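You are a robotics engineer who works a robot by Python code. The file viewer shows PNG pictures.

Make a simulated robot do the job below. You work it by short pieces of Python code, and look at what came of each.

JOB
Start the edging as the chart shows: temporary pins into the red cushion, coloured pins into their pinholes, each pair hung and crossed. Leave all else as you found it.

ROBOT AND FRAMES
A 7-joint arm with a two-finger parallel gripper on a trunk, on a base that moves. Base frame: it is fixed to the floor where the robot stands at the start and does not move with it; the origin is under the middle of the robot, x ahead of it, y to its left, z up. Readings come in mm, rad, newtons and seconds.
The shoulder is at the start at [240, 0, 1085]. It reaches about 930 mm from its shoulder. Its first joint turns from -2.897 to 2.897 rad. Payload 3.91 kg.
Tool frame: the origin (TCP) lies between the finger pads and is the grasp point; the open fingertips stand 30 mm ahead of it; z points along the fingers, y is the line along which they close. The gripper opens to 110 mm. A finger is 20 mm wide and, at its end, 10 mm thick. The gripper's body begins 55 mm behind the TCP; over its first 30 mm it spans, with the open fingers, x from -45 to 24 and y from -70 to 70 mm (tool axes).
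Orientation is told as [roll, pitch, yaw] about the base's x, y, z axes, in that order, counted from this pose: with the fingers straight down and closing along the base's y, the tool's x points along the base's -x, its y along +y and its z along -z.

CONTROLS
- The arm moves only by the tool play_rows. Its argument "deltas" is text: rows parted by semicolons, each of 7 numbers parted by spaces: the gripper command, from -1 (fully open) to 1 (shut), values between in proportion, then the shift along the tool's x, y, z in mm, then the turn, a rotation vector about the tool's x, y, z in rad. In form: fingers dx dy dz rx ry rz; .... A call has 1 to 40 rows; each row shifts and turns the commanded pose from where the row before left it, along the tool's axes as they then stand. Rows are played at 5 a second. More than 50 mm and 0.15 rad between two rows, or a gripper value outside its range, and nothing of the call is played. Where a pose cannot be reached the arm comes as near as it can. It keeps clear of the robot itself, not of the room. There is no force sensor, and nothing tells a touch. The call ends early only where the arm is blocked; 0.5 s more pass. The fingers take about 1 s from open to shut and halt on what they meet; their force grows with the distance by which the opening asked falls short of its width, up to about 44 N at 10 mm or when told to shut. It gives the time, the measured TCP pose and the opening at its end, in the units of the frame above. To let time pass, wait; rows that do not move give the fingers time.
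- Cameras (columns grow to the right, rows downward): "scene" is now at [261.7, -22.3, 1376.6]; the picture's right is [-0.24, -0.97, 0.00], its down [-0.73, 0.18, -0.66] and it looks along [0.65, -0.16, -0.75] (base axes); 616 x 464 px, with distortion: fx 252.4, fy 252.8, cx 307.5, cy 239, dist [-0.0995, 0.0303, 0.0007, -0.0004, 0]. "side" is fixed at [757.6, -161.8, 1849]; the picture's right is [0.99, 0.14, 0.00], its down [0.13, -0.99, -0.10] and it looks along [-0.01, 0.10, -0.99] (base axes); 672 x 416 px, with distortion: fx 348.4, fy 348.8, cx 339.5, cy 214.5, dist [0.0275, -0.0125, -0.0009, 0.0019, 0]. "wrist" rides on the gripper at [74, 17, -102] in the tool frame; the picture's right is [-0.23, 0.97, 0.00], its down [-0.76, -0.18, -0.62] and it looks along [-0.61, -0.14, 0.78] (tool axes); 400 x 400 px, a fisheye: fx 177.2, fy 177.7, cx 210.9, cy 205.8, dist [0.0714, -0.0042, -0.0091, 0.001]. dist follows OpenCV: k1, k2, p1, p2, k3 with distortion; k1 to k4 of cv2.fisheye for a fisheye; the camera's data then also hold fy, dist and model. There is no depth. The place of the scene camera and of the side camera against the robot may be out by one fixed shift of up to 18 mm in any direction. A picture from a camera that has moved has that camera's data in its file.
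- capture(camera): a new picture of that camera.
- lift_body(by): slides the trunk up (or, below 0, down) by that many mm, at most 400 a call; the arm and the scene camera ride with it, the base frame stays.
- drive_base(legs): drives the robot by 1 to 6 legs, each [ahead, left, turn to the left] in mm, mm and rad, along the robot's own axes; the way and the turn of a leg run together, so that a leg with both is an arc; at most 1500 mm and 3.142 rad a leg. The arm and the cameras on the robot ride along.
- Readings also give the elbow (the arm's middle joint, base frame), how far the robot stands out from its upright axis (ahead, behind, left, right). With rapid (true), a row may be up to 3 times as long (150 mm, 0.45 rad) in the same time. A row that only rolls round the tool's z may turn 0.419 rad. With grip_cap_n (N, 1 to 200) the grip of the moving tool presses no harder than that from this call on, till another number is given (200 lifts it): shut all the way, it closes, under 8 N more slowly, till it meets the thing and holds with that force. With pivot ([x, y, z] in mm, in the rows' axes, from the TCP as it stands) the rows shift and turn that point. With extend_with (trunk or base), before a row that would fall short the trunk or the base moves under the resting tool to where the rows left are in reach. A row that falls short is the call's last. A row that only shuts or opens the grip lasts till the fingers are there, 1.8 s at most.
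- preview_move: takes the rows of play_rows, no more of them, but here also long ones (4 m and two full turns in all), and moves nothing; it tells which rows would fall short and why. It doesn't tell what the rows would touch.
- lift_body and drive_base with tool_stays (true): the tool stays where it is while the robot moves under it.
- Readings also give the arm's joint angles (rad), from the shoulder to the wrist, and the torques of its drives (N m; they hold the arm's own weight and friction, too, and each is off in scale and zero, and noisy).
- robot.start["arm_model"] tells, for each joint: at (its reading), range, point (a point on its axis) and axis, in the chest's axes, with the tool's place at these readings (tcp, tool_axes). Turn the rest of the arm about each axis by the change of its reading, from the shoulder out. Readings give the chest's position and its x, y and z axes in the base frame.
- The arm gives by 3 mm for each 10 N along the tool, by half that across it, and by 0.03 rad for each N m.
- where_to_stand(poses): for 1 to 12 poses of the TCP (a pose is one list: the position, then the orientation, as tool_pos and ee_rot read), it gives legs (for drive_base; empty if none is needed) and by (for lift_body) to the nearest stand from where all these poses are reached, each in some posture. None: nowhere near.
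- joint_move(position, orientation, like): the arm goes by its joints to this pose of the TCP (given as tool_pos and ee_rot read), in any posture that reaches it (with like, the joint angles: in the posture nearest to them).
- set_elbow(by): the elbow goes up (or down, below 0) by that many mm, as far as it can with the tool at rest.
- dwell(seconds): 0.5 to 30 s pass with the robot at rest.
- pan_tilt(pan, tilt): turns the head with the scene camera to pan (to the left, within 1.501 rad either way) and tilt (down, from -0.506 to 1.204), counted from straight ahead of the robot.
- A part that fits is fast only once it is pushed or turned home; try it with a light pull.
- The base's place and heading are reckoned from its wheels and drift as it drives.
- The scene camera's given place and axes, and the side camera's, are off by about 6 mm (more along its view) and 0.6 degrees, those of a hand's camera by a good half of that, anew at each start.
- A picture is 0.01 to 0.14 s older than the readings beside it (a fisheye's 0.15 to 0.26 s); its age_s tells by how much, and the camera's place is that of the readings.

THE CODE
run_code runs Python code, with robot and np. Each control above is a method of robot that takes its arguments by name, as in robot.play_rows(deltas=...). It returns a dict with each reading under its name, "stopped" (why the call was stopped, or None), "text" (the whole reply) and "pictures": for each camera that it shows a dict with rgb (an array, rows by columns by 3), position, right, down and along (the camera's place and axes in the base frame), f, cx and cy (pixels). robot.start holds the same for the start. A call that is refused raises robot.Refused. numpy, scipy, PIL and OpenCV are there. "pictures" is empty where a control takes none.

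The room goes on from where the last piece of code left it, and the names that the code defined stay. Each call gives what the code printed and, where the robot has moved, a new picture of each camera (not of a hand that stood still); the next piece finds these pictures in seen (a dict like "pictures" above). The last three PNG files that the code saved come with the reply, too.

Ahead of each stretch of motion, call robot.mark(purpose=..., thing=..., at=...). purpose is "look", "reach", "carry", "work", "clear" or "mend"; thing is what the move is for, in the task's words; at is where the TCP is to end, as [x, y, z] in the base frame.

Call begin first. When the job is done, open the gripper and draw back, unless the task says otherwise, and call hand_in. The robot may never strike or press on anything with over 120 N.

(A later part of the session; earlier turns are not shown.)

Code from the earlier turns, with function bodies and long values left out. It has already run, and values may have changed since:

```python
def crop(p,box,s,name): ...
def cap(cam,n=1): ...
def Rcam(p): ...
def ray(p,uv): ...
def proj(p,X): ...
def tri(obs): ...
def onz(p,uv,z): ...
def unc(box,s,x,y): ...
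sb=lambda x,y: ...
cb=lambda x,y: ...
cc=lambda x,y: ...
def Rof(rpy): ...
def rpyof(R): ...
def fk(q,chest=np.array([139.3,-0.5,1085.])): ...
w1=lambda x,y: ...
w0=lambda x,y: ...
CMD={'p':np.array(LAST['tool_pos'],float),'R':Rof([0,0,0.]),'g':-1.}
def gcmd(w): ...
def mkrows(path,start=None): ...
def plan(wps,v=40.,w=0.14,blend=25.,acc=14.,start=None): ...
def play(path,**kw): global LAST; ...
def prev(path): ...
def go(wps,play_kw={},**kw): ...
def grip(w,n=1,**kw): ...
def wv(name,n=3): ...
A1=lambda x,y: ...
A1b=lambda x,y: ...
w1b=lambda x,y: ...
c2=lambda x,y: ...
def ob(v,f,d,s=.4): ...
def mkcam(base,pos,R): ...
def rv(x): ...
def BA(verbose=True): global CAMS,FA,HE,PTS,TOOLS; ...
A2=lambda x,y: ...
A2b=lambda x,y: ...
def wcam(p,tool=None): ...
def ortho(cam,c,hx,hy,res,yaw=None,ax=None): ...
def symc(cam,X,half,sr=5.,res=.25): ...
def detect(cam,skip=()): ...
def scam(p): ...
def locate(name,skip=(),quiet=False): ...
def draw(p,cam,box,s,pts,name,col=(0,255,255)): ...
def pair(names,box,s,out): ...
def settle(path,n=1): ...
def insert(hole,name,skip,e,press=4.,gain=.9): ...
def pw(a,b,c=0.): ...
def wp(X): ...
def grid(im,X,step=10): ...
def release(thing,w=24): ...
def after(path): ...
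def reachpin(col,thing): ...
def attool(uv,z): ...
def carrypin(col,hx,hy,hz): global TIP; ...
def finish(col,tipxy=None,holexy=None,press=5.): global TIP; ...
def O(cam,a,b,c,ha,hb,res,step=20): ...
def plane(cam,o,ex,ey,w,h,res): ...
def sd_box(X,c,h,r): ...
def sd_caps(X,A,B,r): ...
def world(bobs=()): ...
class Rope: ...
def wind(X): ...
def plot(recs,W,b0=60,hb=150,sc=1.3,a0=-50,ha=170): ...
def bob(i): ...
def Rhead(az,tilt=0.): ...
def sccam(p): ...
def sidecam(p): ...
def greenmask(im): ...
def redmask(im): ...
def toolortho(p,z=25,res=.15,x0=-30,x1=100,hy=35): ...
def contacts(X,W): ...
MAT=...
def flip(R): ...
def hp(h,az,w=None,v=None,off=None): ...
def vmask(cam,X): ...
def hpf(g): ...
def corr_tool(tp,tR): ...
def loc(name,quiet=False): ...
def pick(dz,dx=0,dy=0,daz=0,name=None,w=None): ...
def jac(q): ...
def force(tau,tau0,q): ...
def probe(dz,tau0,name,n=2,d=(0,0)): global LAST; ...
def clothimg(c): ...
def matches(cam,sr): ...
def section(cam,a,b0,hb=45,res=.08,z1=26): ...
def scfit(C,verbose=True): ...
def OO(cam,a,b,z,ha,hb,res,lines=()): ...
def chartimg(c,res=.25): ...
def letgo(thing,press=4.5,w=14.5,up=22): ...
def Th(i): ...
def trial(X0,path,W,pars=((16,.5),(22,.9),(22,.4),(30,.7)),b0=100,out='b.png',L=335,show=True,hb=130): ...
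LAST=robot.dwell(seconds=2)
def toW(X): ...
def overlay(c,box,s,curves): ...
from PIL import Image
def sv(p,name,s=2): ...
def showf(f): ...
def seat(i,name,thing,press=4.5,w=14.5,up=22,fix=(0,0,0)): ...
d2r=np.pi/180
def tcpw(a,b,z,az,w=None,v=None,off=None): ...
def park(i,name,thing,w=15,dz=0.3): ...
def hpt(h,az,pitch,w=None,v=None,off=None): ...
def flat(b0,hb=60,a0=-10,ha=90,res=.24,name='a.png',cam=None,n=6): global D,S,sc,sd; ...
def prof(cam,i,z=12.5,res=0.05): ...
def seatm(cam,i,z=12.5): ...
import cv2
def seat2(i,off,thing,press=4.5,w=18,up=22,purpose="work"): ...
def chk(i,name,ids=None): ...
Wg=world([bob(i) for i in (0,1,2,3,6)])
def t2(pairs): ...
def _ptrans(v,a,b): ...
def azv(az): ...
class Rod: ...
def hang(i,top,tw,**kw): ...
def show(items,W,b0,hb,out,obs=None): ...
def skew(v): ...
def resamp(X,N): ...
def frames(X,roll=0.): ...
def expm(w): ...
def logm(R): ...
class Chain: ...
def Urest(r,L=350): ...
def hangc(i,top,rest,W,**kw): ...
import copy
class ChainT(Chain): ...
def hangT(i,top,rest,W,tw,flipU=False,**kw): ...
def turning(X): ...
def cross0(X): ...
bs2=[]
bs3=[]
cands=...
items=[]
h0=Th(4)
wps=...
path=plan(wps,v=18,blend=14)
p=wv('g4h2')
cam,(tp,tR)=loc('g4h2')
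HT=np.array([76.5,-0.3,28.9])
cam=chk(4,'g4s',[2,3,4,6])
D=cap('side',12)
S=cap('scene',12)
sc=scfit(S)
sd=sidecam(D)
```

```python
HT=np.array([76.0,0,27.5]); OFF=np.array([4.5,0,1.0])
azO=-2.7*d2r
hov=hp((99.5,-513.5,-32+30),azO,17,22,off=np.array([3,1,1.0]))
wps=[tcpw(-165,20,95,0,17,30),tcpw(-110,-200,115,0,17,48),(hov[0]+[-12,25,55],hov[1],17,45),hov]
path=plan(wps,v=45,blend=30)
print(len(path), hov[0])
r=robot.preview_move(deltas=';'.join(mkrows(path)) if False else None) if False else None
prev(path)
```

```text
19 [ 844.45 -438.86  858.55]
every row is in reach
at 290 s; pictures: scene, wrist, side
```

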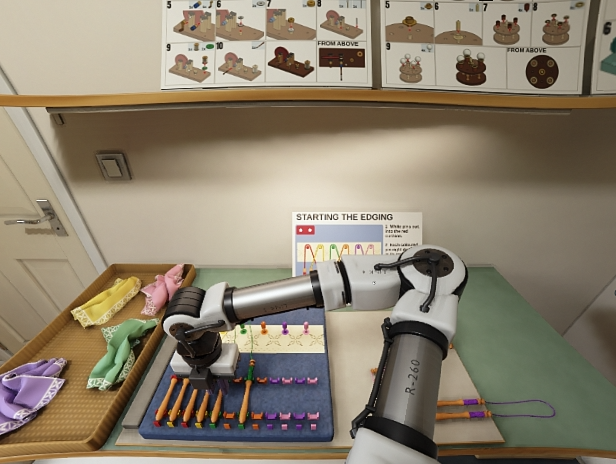

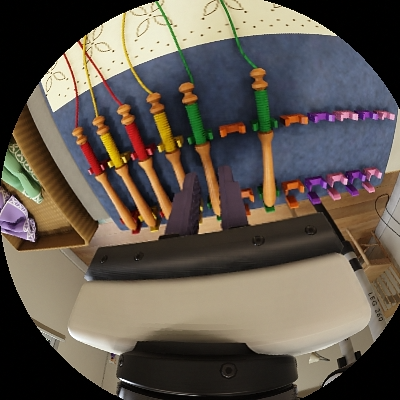

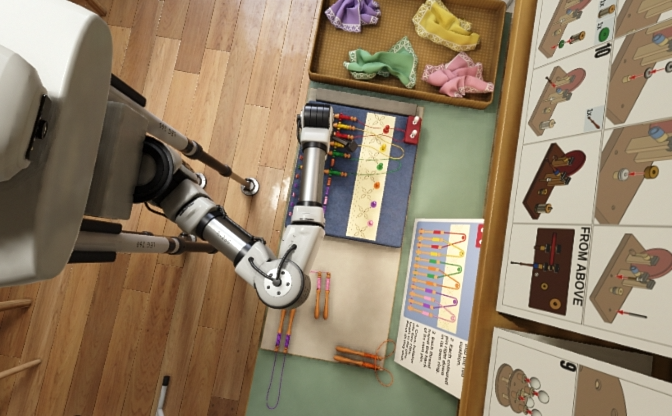

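```python
robot.mark(purpose="reach",thing="first orange bobbin",at=list(hov[0]-[0,0,30]))
play(settle(path,1))
p=wv('o1h',4)
Image.fromarray(toolortho(p,25.5+30,0.17,-10,135,70)).save('a.png')
crop(p,(110,10,300,200),5,'b.png')
print(wp(np.array(LAST['tool_pos'])))
```

```text
t 294.0 rows 20 cmd [ 844.45 -438.86  858.55] err [-3.05  2.46  2.05] rot err(mrad) [-1.65  4.15  0.64] grip 17.9 q [1.3, 1.588, -1.648, 1.272, -1.532, 1.506, 0.054] tau [0.49, 19.18, 9.16, -0.32, -0.11, -0.06, 0.04] stop None
[  17.48 -508.69   26.55]
at 294 s; pictures: scene, wrist, side, a.png, b.png
```

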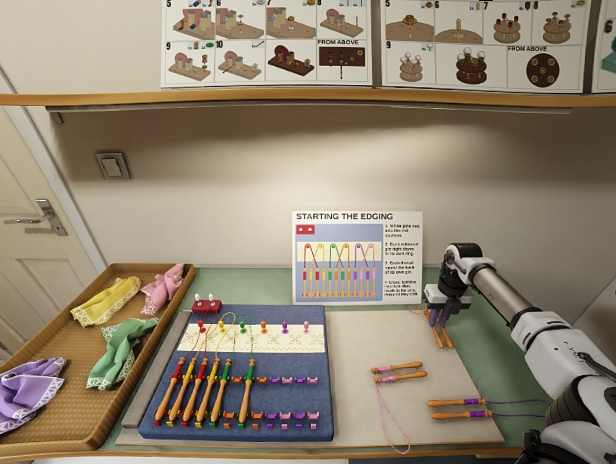

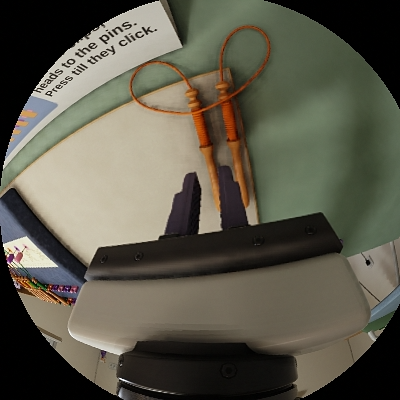

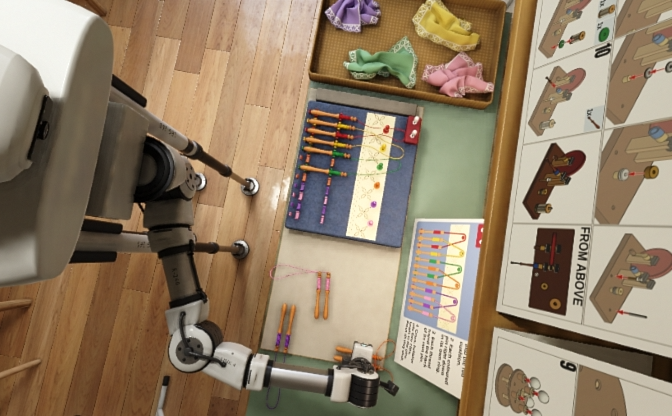

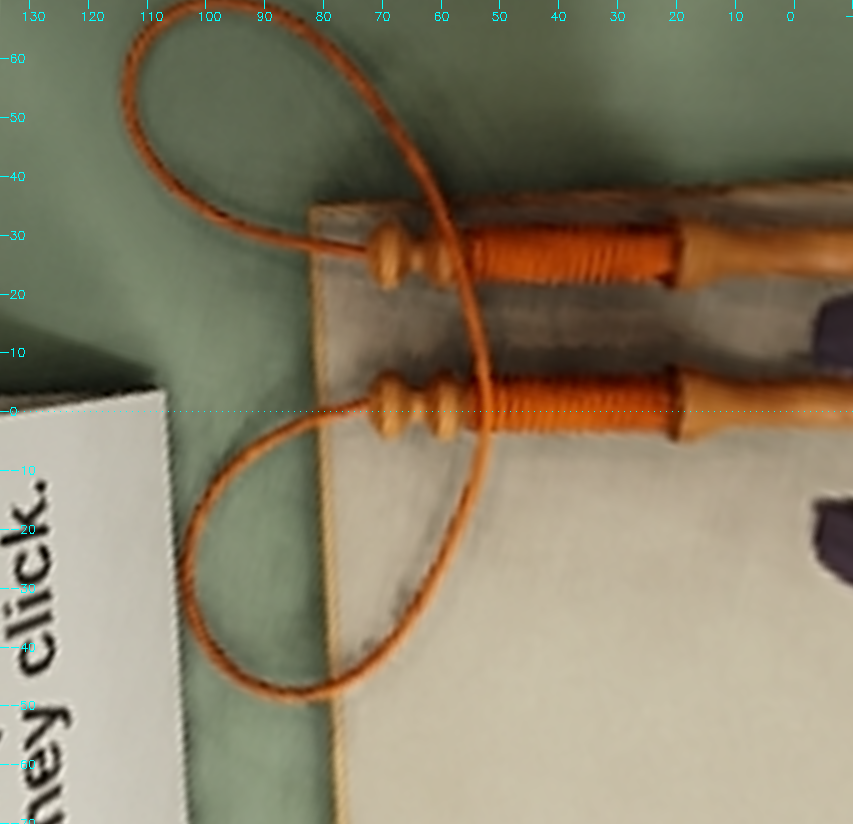

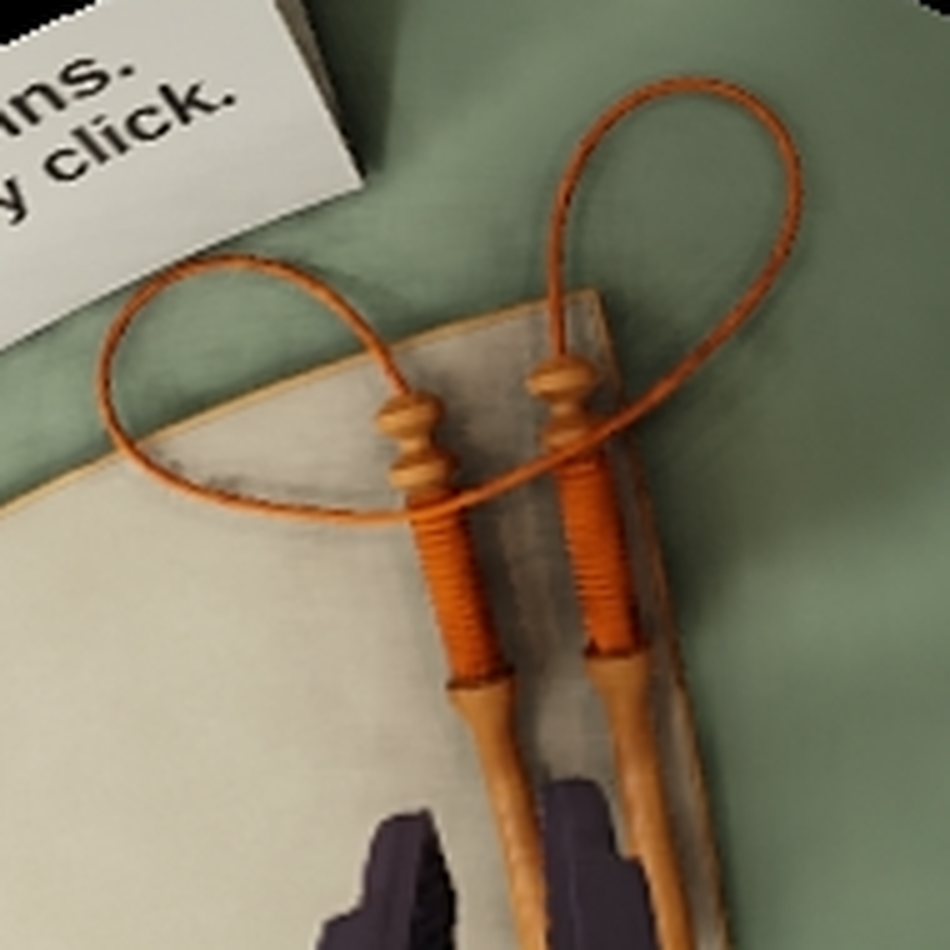

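```python
pick(30,dx=-3.7,dy=1.2,daz=0,name='o1g',w=14.5)
print(wp(np.array(LAST['tool_pos'])))
HT=np.array([76.0,0,28.0])
hc=wp(CMD['p']+CMD['R']@HT); print(hc)
z0=np.zeros(3); u=azv(azO)
wps=[hpt(hc+[0,0,3]-u*3,azO,0.16,None,8,off=z0),hpt(hc+[0,0,3]-u*22,azO,0.45,None,10,off=z0),hpt(hc+[0,3,4]-u*48,azO,0.55,None,12,off=z0)]
path=plan(wps,v=12,blend=6)
print(len(path))
robot.mark(purpose="carry",thing="orange bobbin out from under its thread",at=list(wps[-1][0]))
play(path)
p=cap('wrist',1); S=cap('scene',1)
crop(p,(90,0,310,200),4.5,'b.png'); crop(S,(400,280,480,360),10,'c.png')
```

```text
t 295.7 rows 6 cmd [ 840.66 -439.74  828.55] err [-3.96  1.64  2.25] rot err(mrad) [-1.65  4.15  0.64] grip 8.0 q [1.309, 1.552, -1.677, 1.276, -1.56, 1.468, 0.051] tau [0.18, 18.72, 9.01, -0.26, -0.08, -0.07, 0.0] stop None
[  12.85 -510.58   -3.25]
[  92.79 -515.64  -33.5 ]
7
t 297.4 rows 7 cmd [ 818.7  -434.83  868.14] err [-2.2   0.93  1.06] rot err(mrad) [-5.01  1.45 -1.23] grip 7.7 q [0.986, 1.618, -1.838, 0.799, -1.424, 1.96, -0.133] tau [0.23, 21.71, 5.73, -2.25, -0.16, 0.6, 0.0] stop None
at 297 s; pictures: scene, wrist, side, a.png, b.png, c.png
```

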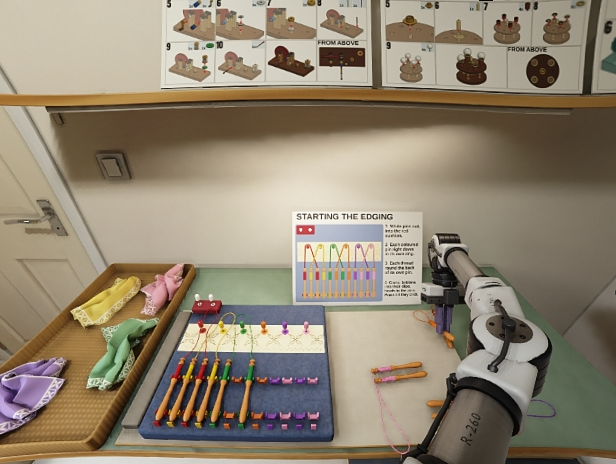

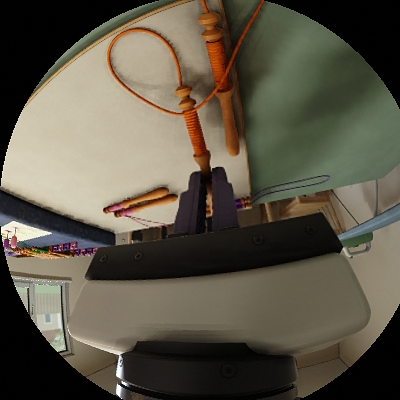

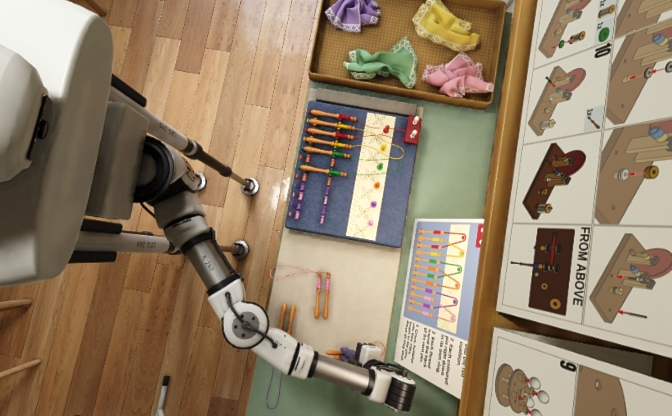

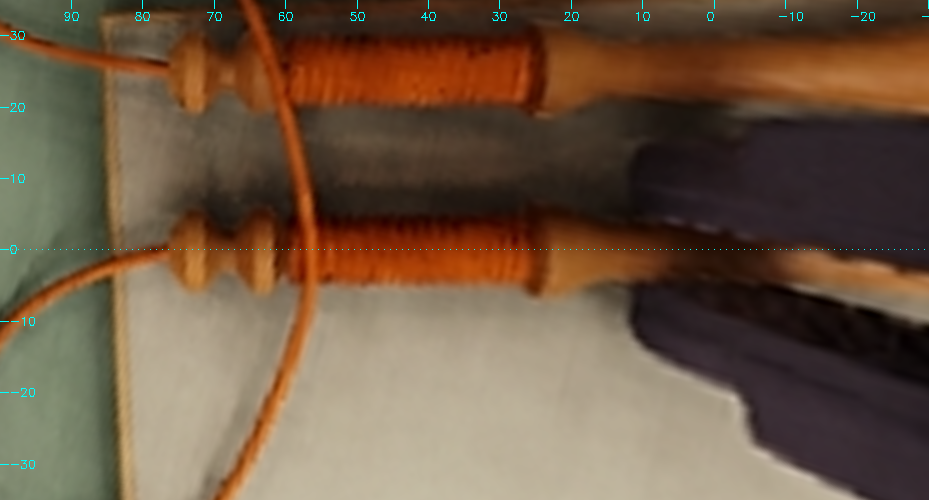

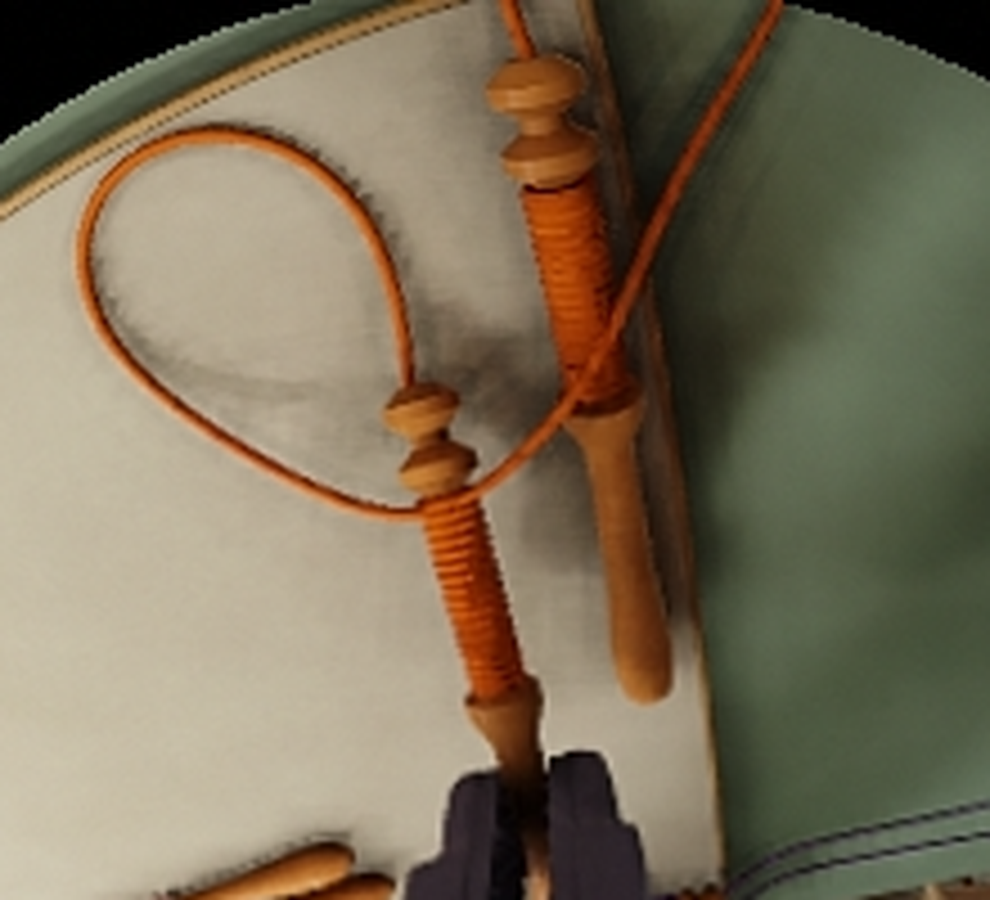

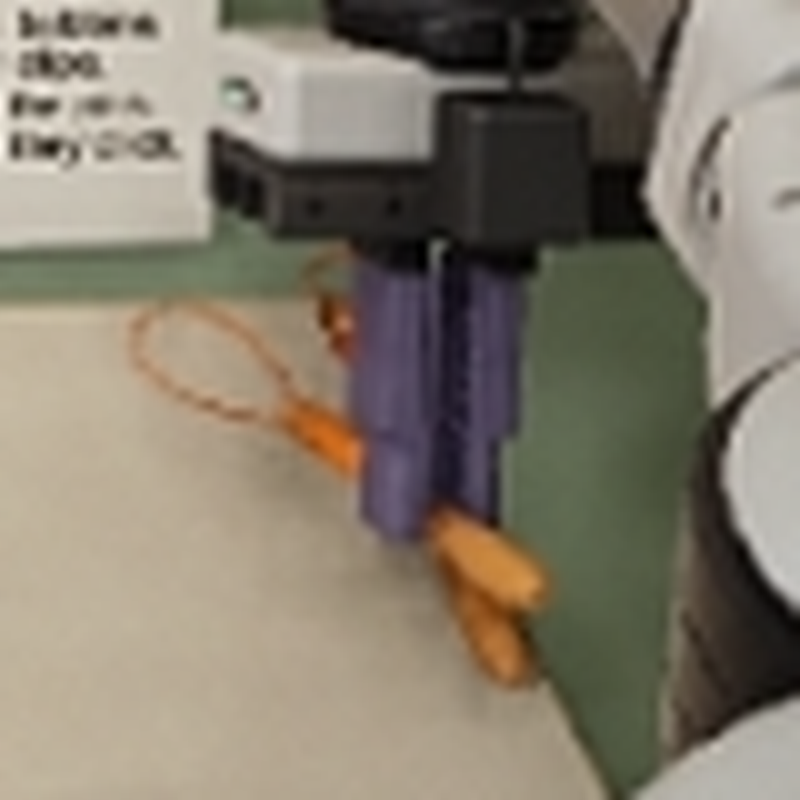

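```python
OFF=np.array([1.0,1.0,1.0])
wps=[hpt((50,-508,30),azO,0.52,None,20),hpt((45,-482,105),-10*d2r,0.45,None,22)]
path=plan(wps,v=22,blend=15)
robot.mark(purpose="carry",thing="first orange bobbin to a resting place within its thread's reach",at=list(hp((5,-325,-32),-40*d2r)[0]))
play(path)
p=cap('wrist',1); S=cap('scene',1); D=cap('side',1)
crop(p,(110,0,330,200),4.5,'a.png'); crop(S,(390,250,490,360),9,'b.png'); crop(D,(310,320,420,410),9,'c.png')
```

```text
t 299.6 rows 8 cmd [ 813.96 -399.88  996.32] err [-2.86  1.68  2.58] rot err(mrad) [ 1.97  0.6  -2.83] grip 7.7 q [1.077, 1.911, -1.89, 1.018, -1.075, 1.944, 0.087] tau [-0.01, 19.13, 6.45, -3.69, -0.05, 0.51, -0.05] stop None
at 300 s; pictures: scene, wrist, side, a.png, b.png, c.png
```

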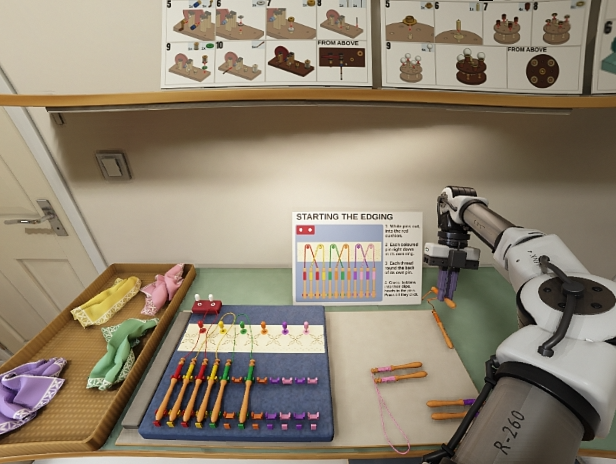

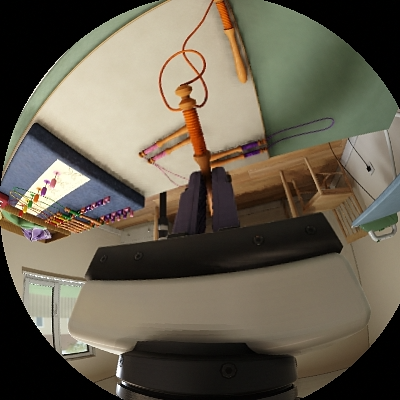

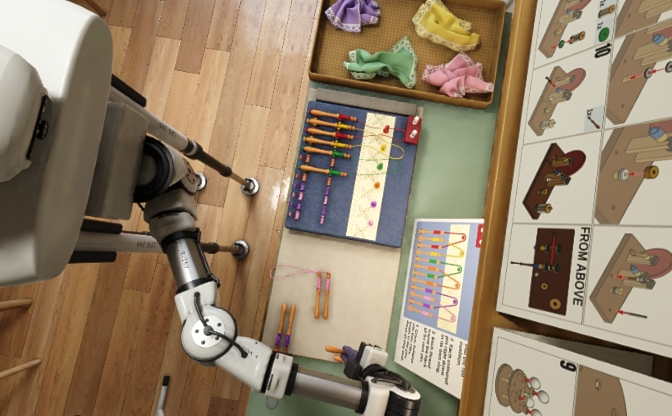

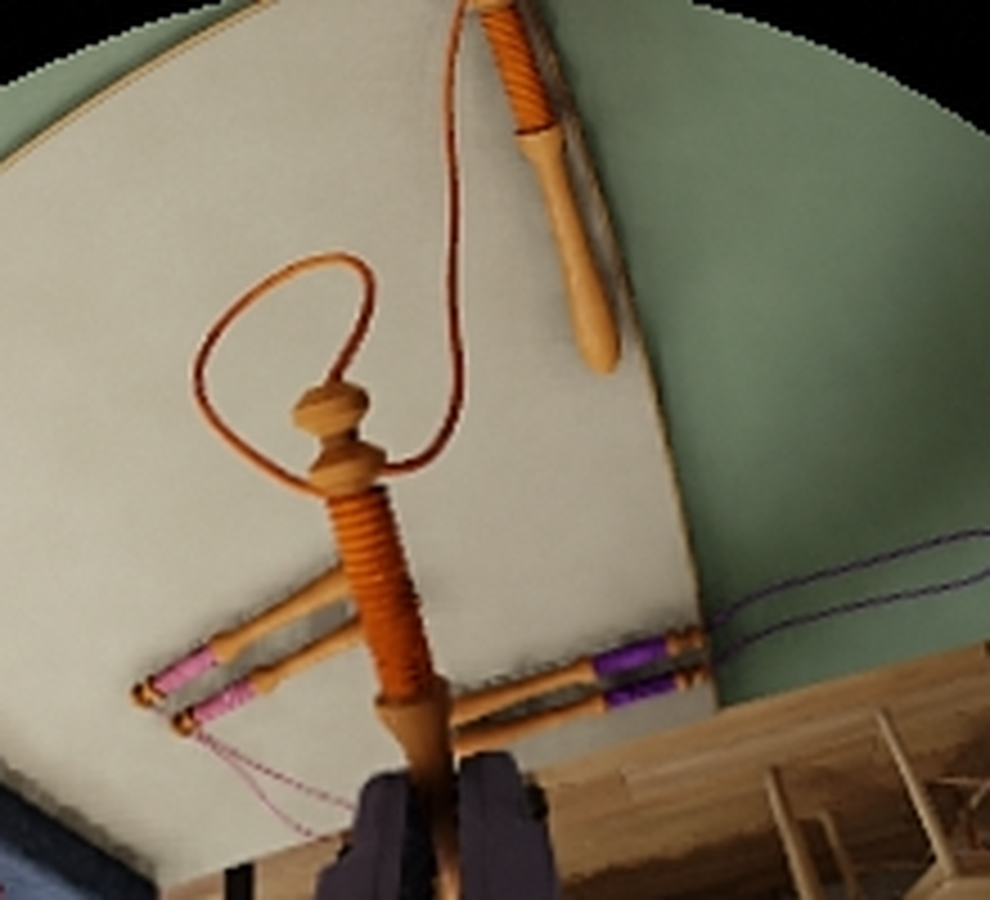

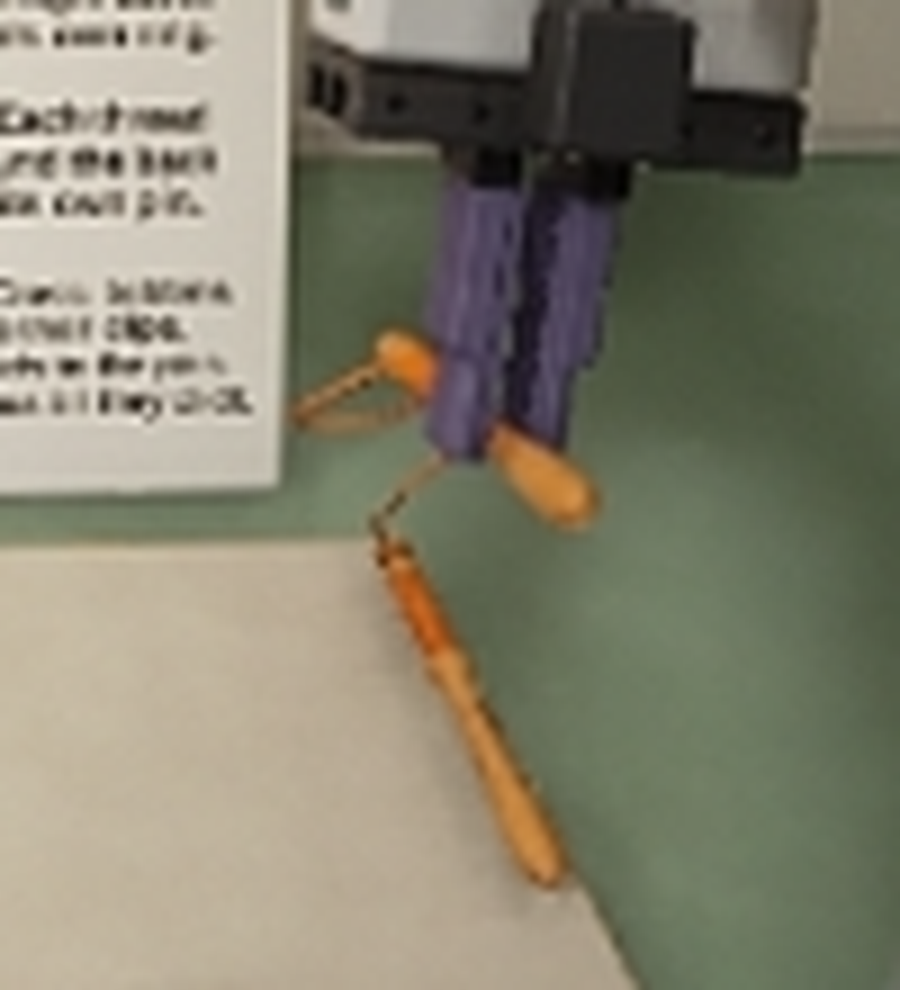

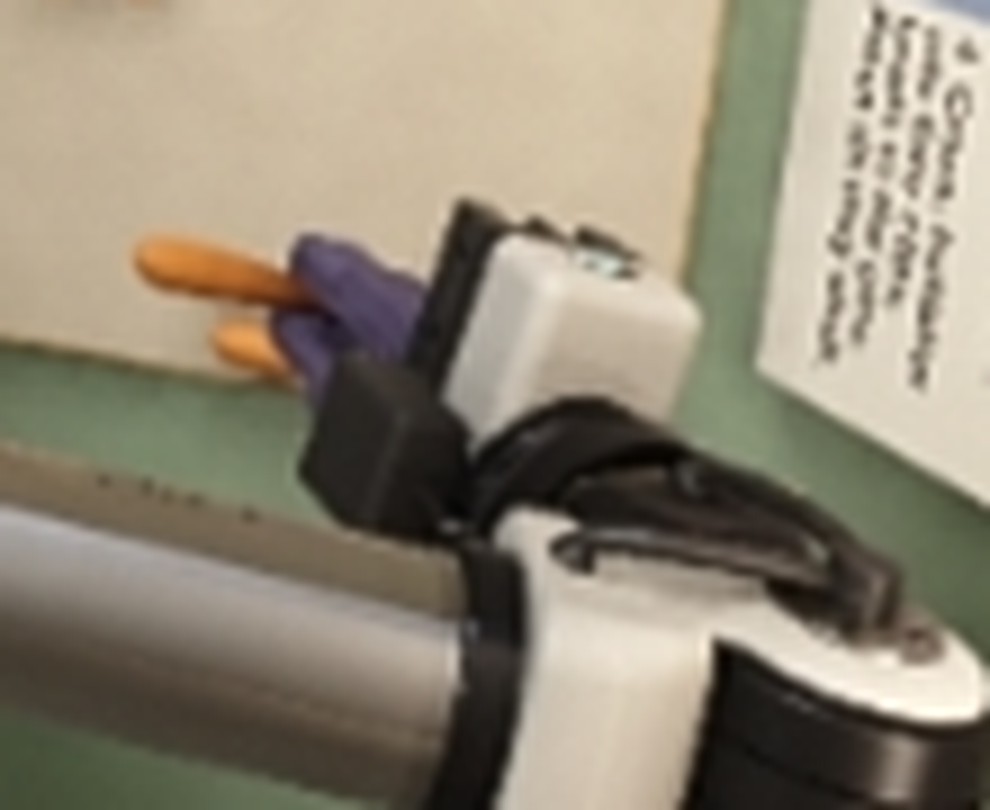

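```python
from scipy.interpolate import splprep, splev
pt=np.array([(72.3,1,0),(80,-0.5,2),(90,-4,6),(99,-13,9),(103,-25,10),(101,-38,9),(93,-46,7),(84,-48,6),(73,-45,5),(64,-35,3),(57,-20,-2),(53,-5,-6),(53,8,-7),(56,25,-7),(61,38,-4),(68,50,3),(78,62,8),(90,69,10),(100,69,10),(109,64,10),(113,54,10),(111,43,9),(104,35,7),(92,30,4),(80,28,1),(72.3,27,0)],float)
k=(157.5+pt[:,2])/157.5/1.008
PO=np.c_[74+(pt[:,0]-74)*k,-(17+(pt[:,1]-17)*k),-pt[:,2]]
tck,_=splprep(PO.T,s=6); POs=np.array(splev(np.linspace(0,1,200),tck)).T
print(np.linalg.norm(np.diff(POs,axis=0),axis=1).sum())
Wv=wv('o1up',6); S=cap('scene',8); D=cap('side',4)
cam,(tp,tR)=loc('o1up'); sc=scfit(S)
hO1=wp(tp+tR@HT); print(hO1)
crop(Wv,(130,0,270,130),7,'a.png'); crop(S,(410,275,470,335),15,'b.png')
```

```text
327.67492411437615
o1up n 0 corr [0. 0. 0. 0. 0. 0.] rms None tcp(pillow) [  -8.31 -473.93  163.43] rot-cmd [ 1.97  0.6  -2.83] act-cmd [ 3.02 -0.78  1.16]
scene fit 9 [ 0.25  0.15  0.1  -0.24  0.39  0.07] 0.04198391954017288
[  47.02 -483.74  105.11]
at 304 s; pictures: a.png, b.png
```

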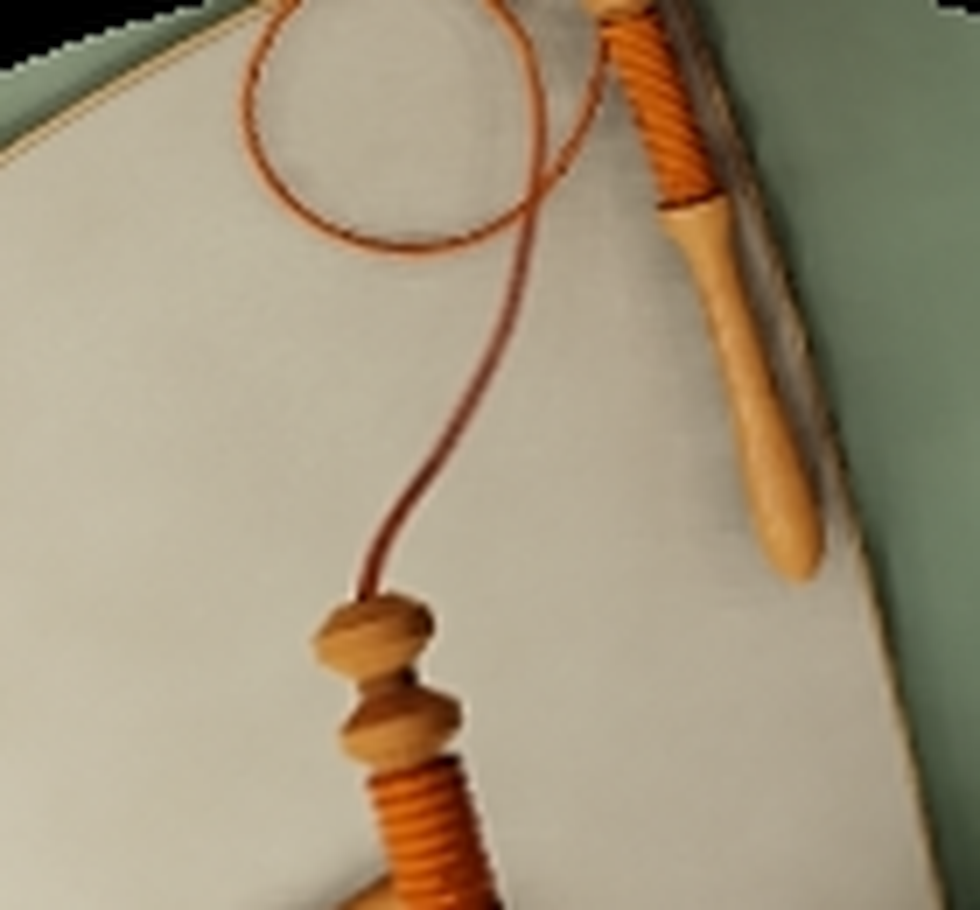

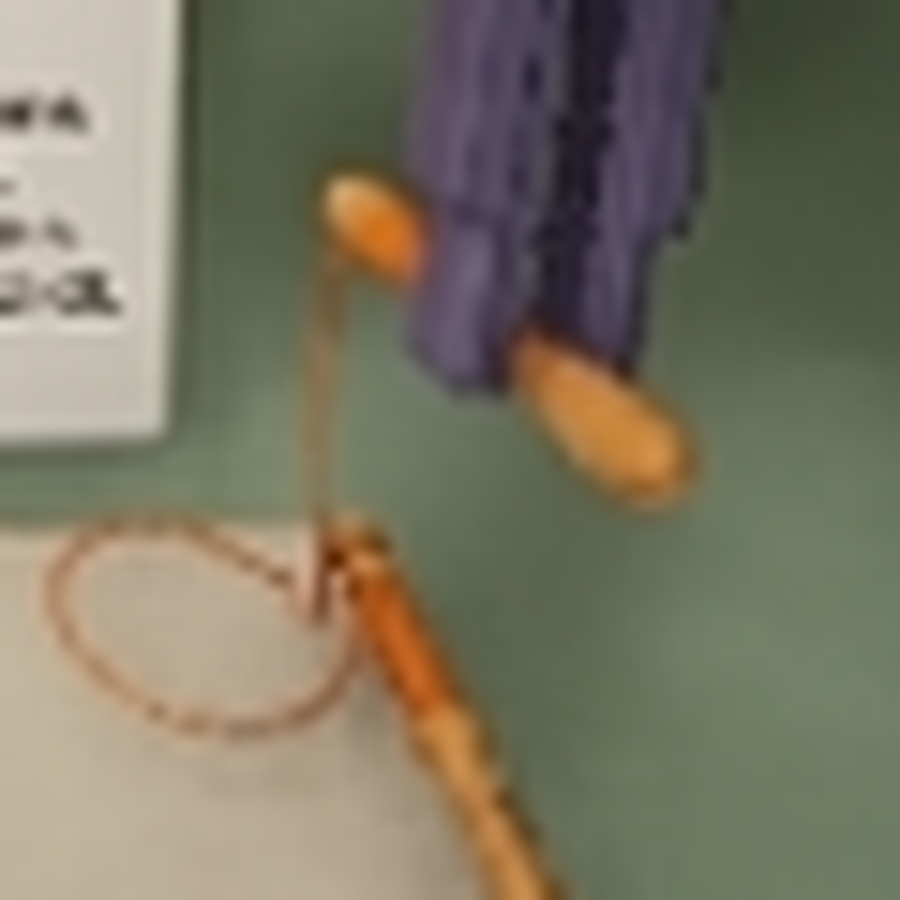

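```python
Ra=rv([0,0,azO]); PB=POs@Ra.T; PB=PB-PB[0]+[95,-515,-32]
restO=PB[::-1].copy(); restO[:,2]=0   # from O2 to O1
X0=PB[::-1].copy(); print(X0[0])
Wo=world([MAT['P1'],MAT['P2'],MAT['PU1'],MAT['PU2']]+[bob(i) for i in (0,1,2,3,4,6)])
def draw(cam,Xs,box,s,name):
    im=np.ascontiguousarray(np.asarray(Image.fromarray(np.asarray(cam['rgb'])).crop(box).resize(((box[2]-box[0])*s,(box[3]-box[1])*s),Image.LANCZOS)))
    cols=[(0,0,255),(0,255,255),(255,0,255),(0,200,0),(255,255,255)]
    for X,c in zip(Xs,cols):
        uv=proj(cam,np.array([pw(*x) for x in X])); uv=(uv+0.5-np.array(box[:2]))*s
        cv2.polylines(im,[uv.astype(np.int32)],False,c,1,cv2.LINE_AA)
    Image.fromarray(im).save(name)
Xs=[]; OC={}
for ell,k0 in ((30,1.0),(22,1.0),(30,0.0)):
    C=Chain(X0,restO,ell=ell,L=345,k0=k0); C.move([(47,-513,-28),(50,-508,30),tuple(hO1)],Wo,ds=4); C.move([tuple(hO1)]*8,Wo); Xs.append(C.X.copy()); OC[(ell,k0)]=C
draw(cam,Xs,(130,0,270,130),7,'a.png'); draw(sc,Xs,(400,275,470,335),14,'b.png')
```

```text
[  93.75 -541.04  -32.1 ]
Traceback (most recent call last):
  File "code145", line 16, in <module>
    draw(cam,Xs,(130,0,270,130),7,'a.png'); draw(sc,Xs,(400,275,470,335),14,'b.png')
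    ~~~~^^^^^^^^^^^^^^^^^^^^^^^^^^^^^^^^^^
  File "code145", line 11, in draw
    cv2.polylines(im,[uv.astype(np.int32)],False,c,1,cv2.LINE_AA)
    ~~~~~~~~~~~~~^^^^^^^^^^^^^^^^^^^^^^^^^^^^^^^^^^^^^^^^^^^^^^^^
cv2.error: OpenCV(4.12.0) :-1: error: (-5:Bad argument) in function 'polylines'
> Overload resolution failed:
>  - img marked as output argument, but provided NumPy array marked as readonly
>  - Expected Ptr<cv::UMat> for argument 'img'
at 304 s; pictures: none, as the robot has not moved
```

```python
def draw(cam,Xs,box,s,name):
    im=np.array(Image.fromarray(np.asarray(cam['rgb'])).crop(box).resize(((box[2]-box[0])*s,(box[3]-box[1])*s),Image.LANCZOS))
    cols=[(0,0,255),(0,255,255),(255,0,255),(0,200,0),(255,255,255)]
    for X,c in zip(Xs,cols):
        uv=proj(cam,np.array([pw(*x) for x in X])); uv=(uv+0.5-np.array(box[:2]))*s
        cv2.polylines(im,[uv.astype(np.int32)],False,c,1,cv2.LINE_AA)
    Image.fromarray(im).save(name)
draw(cam,Xs,(130,0,270,130),7,'a.png'); draw(sc,Xs,(400,275,470,335),14,'b.png')
```

```text
at 304 s; pictures: a.png, b.png
```

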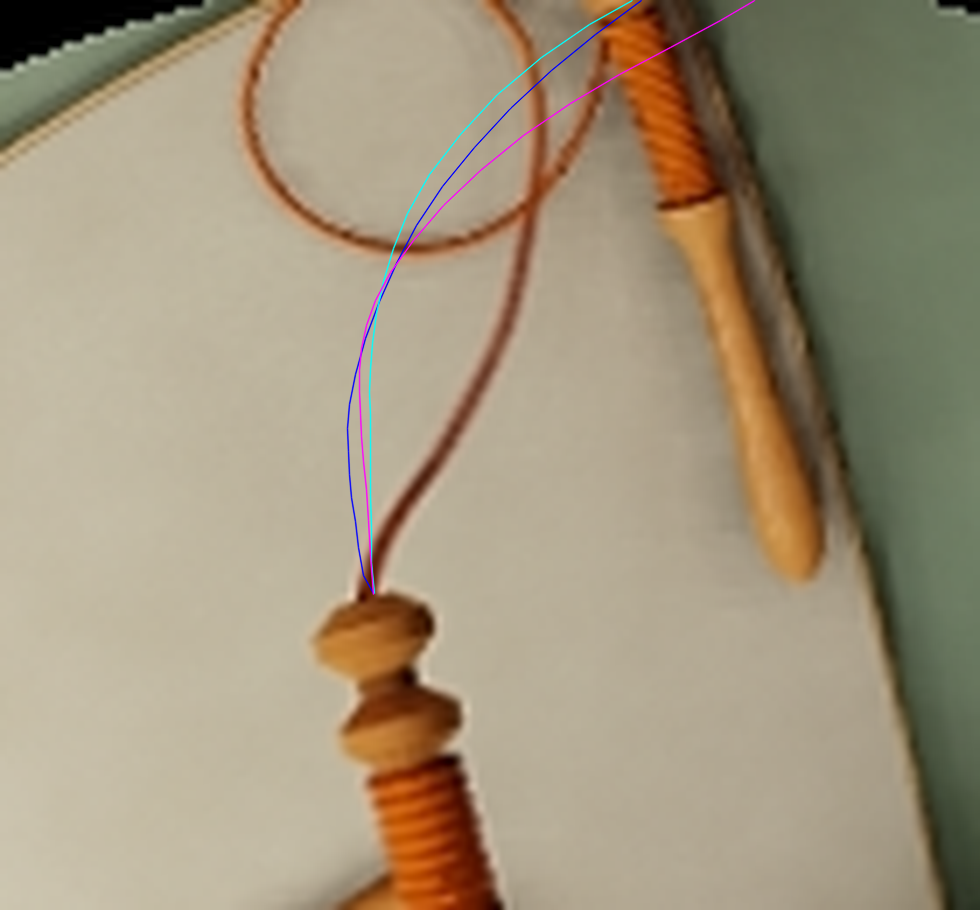

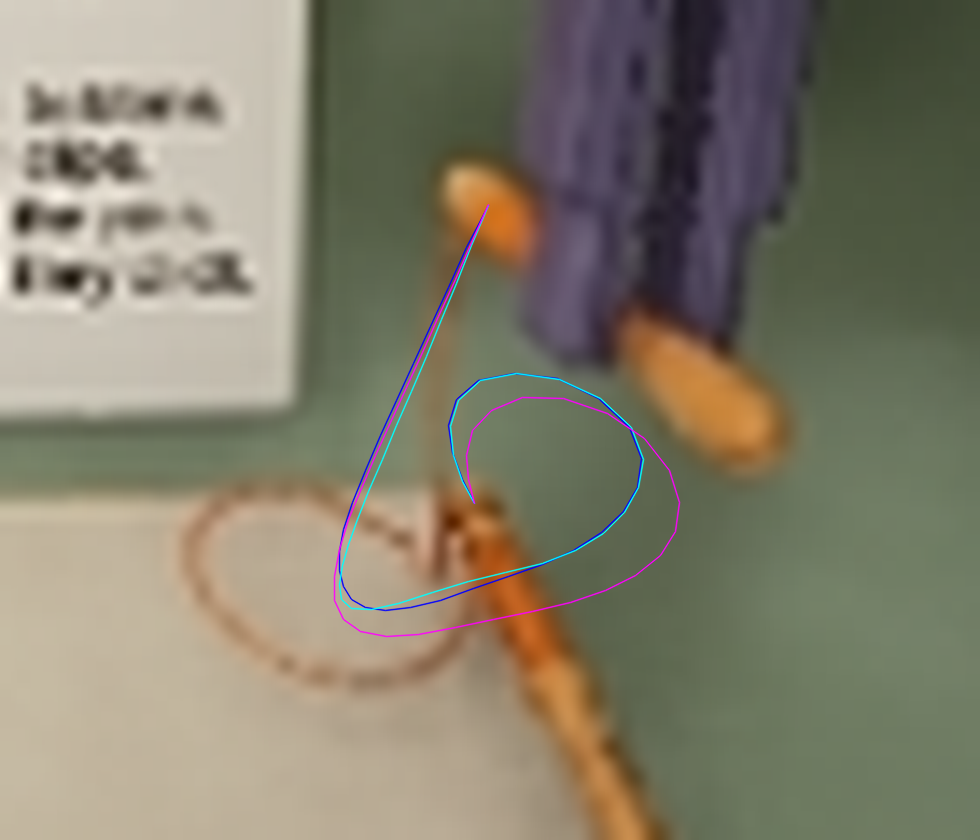

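```python
OFF=np.array([1.5,1.0,1.5])
fin=hp((48,-272,-32),0,None,8); fin=(np.array([fin[0][0],fin[0][1],829.3]),)+fin[1:]
wps=[hpt((44,-400,85),-5*d2r,0.18,None,30),hp((47,-290,25),0,None,28),(fin[0]+[0,0,16],fin[1],None,16),fin]
path=plan(wps,v=28,blend=15)
play(path+[(fin[0],fin[1],gcmd(17))])
mO1=fin[0].copy()
p=cap('wrist',2); crop(p,(130,20,330,220),4.5,'a.png')
D=cap('side',6); S=cap('scene',6); sc=scfit(S); sd=sidecam(D)
Image.fromarray(np.hstack([np.asarray(O(c,40,-410,-37,110,170,.45)) for c in (sc,sd)])).save('b.png')
```

```text
t 307.0 rows 15 cmd [ 803.71 -199.11  829.3 ] err [-1.61  1.31  0.7 ] rot err(mrad) [-1.96  1.08 -3.49] grip 16.9 q [1.213, 1.801, -1.88, 1.913, -1.449, 1.208, 0.682] tau [0.6, 13.84, 8.89, -1.2, -0.12, -0.11, 0.01] stop None
scene fit 10 [-0.54  0.01  0.25  0.4  -0.84 -0.94] 0.05048350664760886
at 308 s; pictures: scene, wrist, side, a.png, b.png
```

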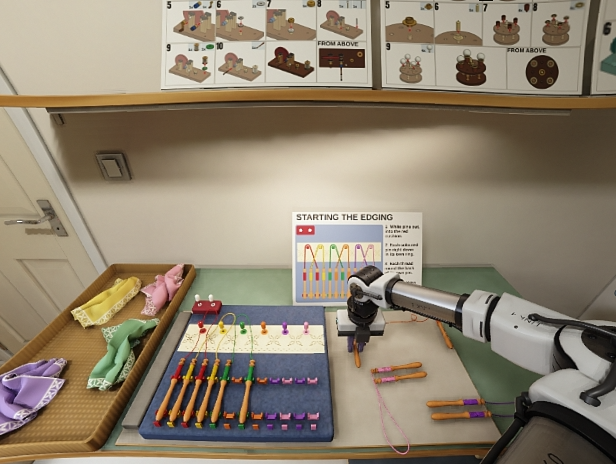

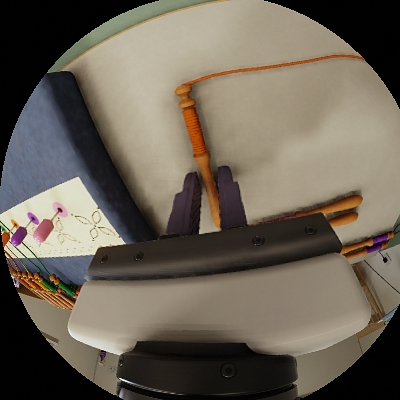

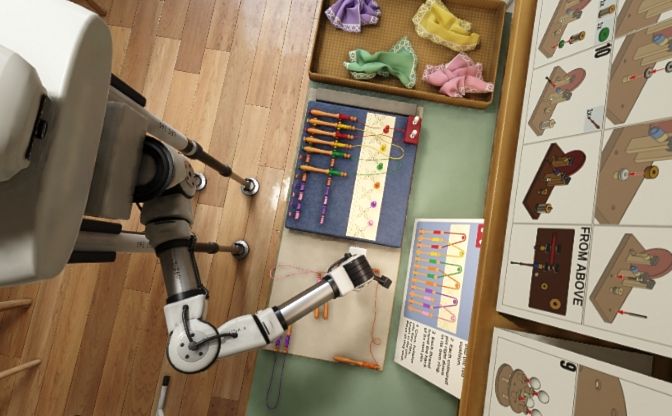

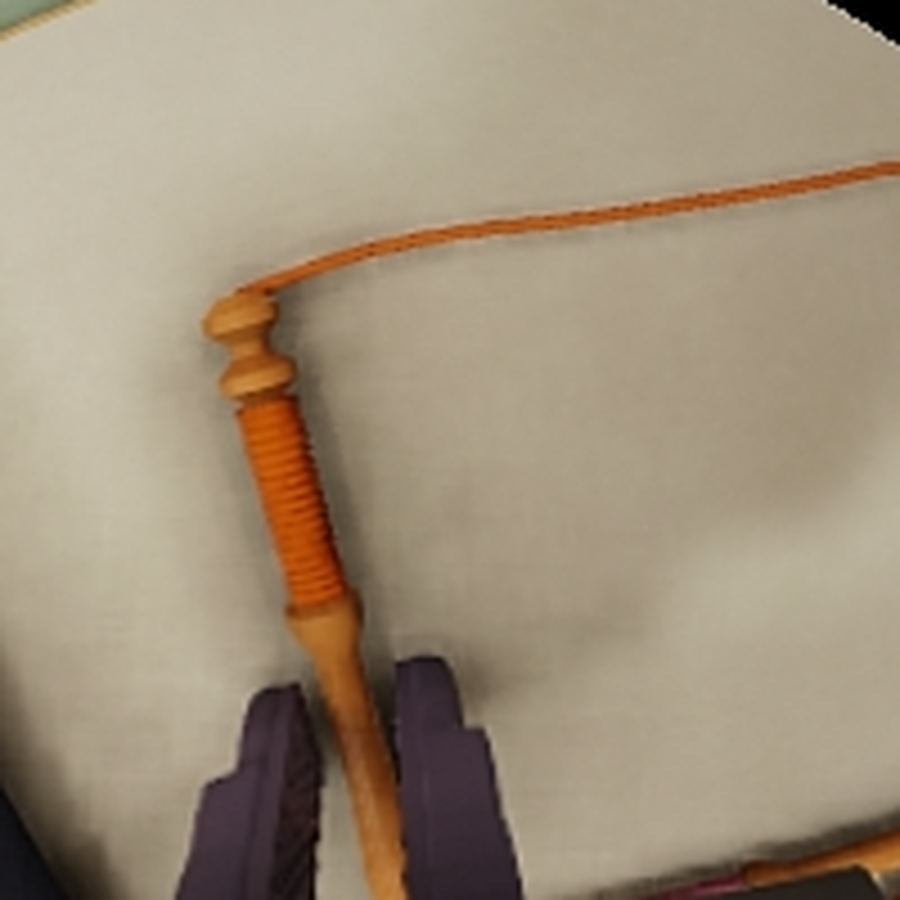

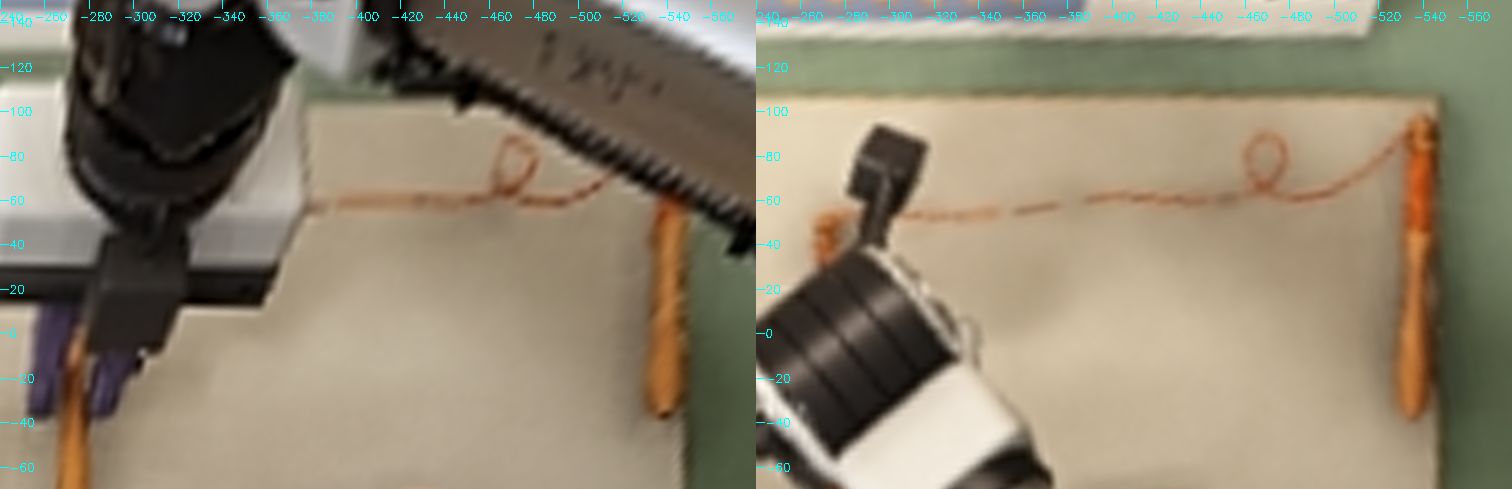

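```python
RO=Rhead(azO); cO2=np.array([840.66,-439.74,828.55])+RO@[0,25.4,0]
wps=[(mO1+[0,0,24],CMD['R'],18,16),(mO1+[4,-40,52],CMD['R'],18,35),(cO2+[-4,30,56],RO,18,45),(cO2+[0,0,28],RO,18,20)]
path=plan(wps,v=45,blend=15)
robot.mark(purpose="reach",thing="second orange bobbin",at=list(cO2))
play(settle(path,1))
p=wv('o2h',3)
Image.fromarray(toolortho(p,25.5+28,0.19,-20,120,85)).save('a.png')
print(wp(np.array(LAST['tool_pos'])))
```

```text
t 310.6 rows 13 cmd [ 838.47 -465.05  856.55] err [-0.37 -0.65  2.85] rot err(mrad) [ 0.09  1.   -1.37] grip 17.6 q [1.272, 1.714, -1.854, 1.182, -1.325, 1.37, -0.051] tau [0.08, 19.54, 8.01, -1.92, -0.15, -0.12, 0.03] stop None
[  15.33 -538.1    25.35]
at 311 s; pictures: scene, wrist, side, a.png
```

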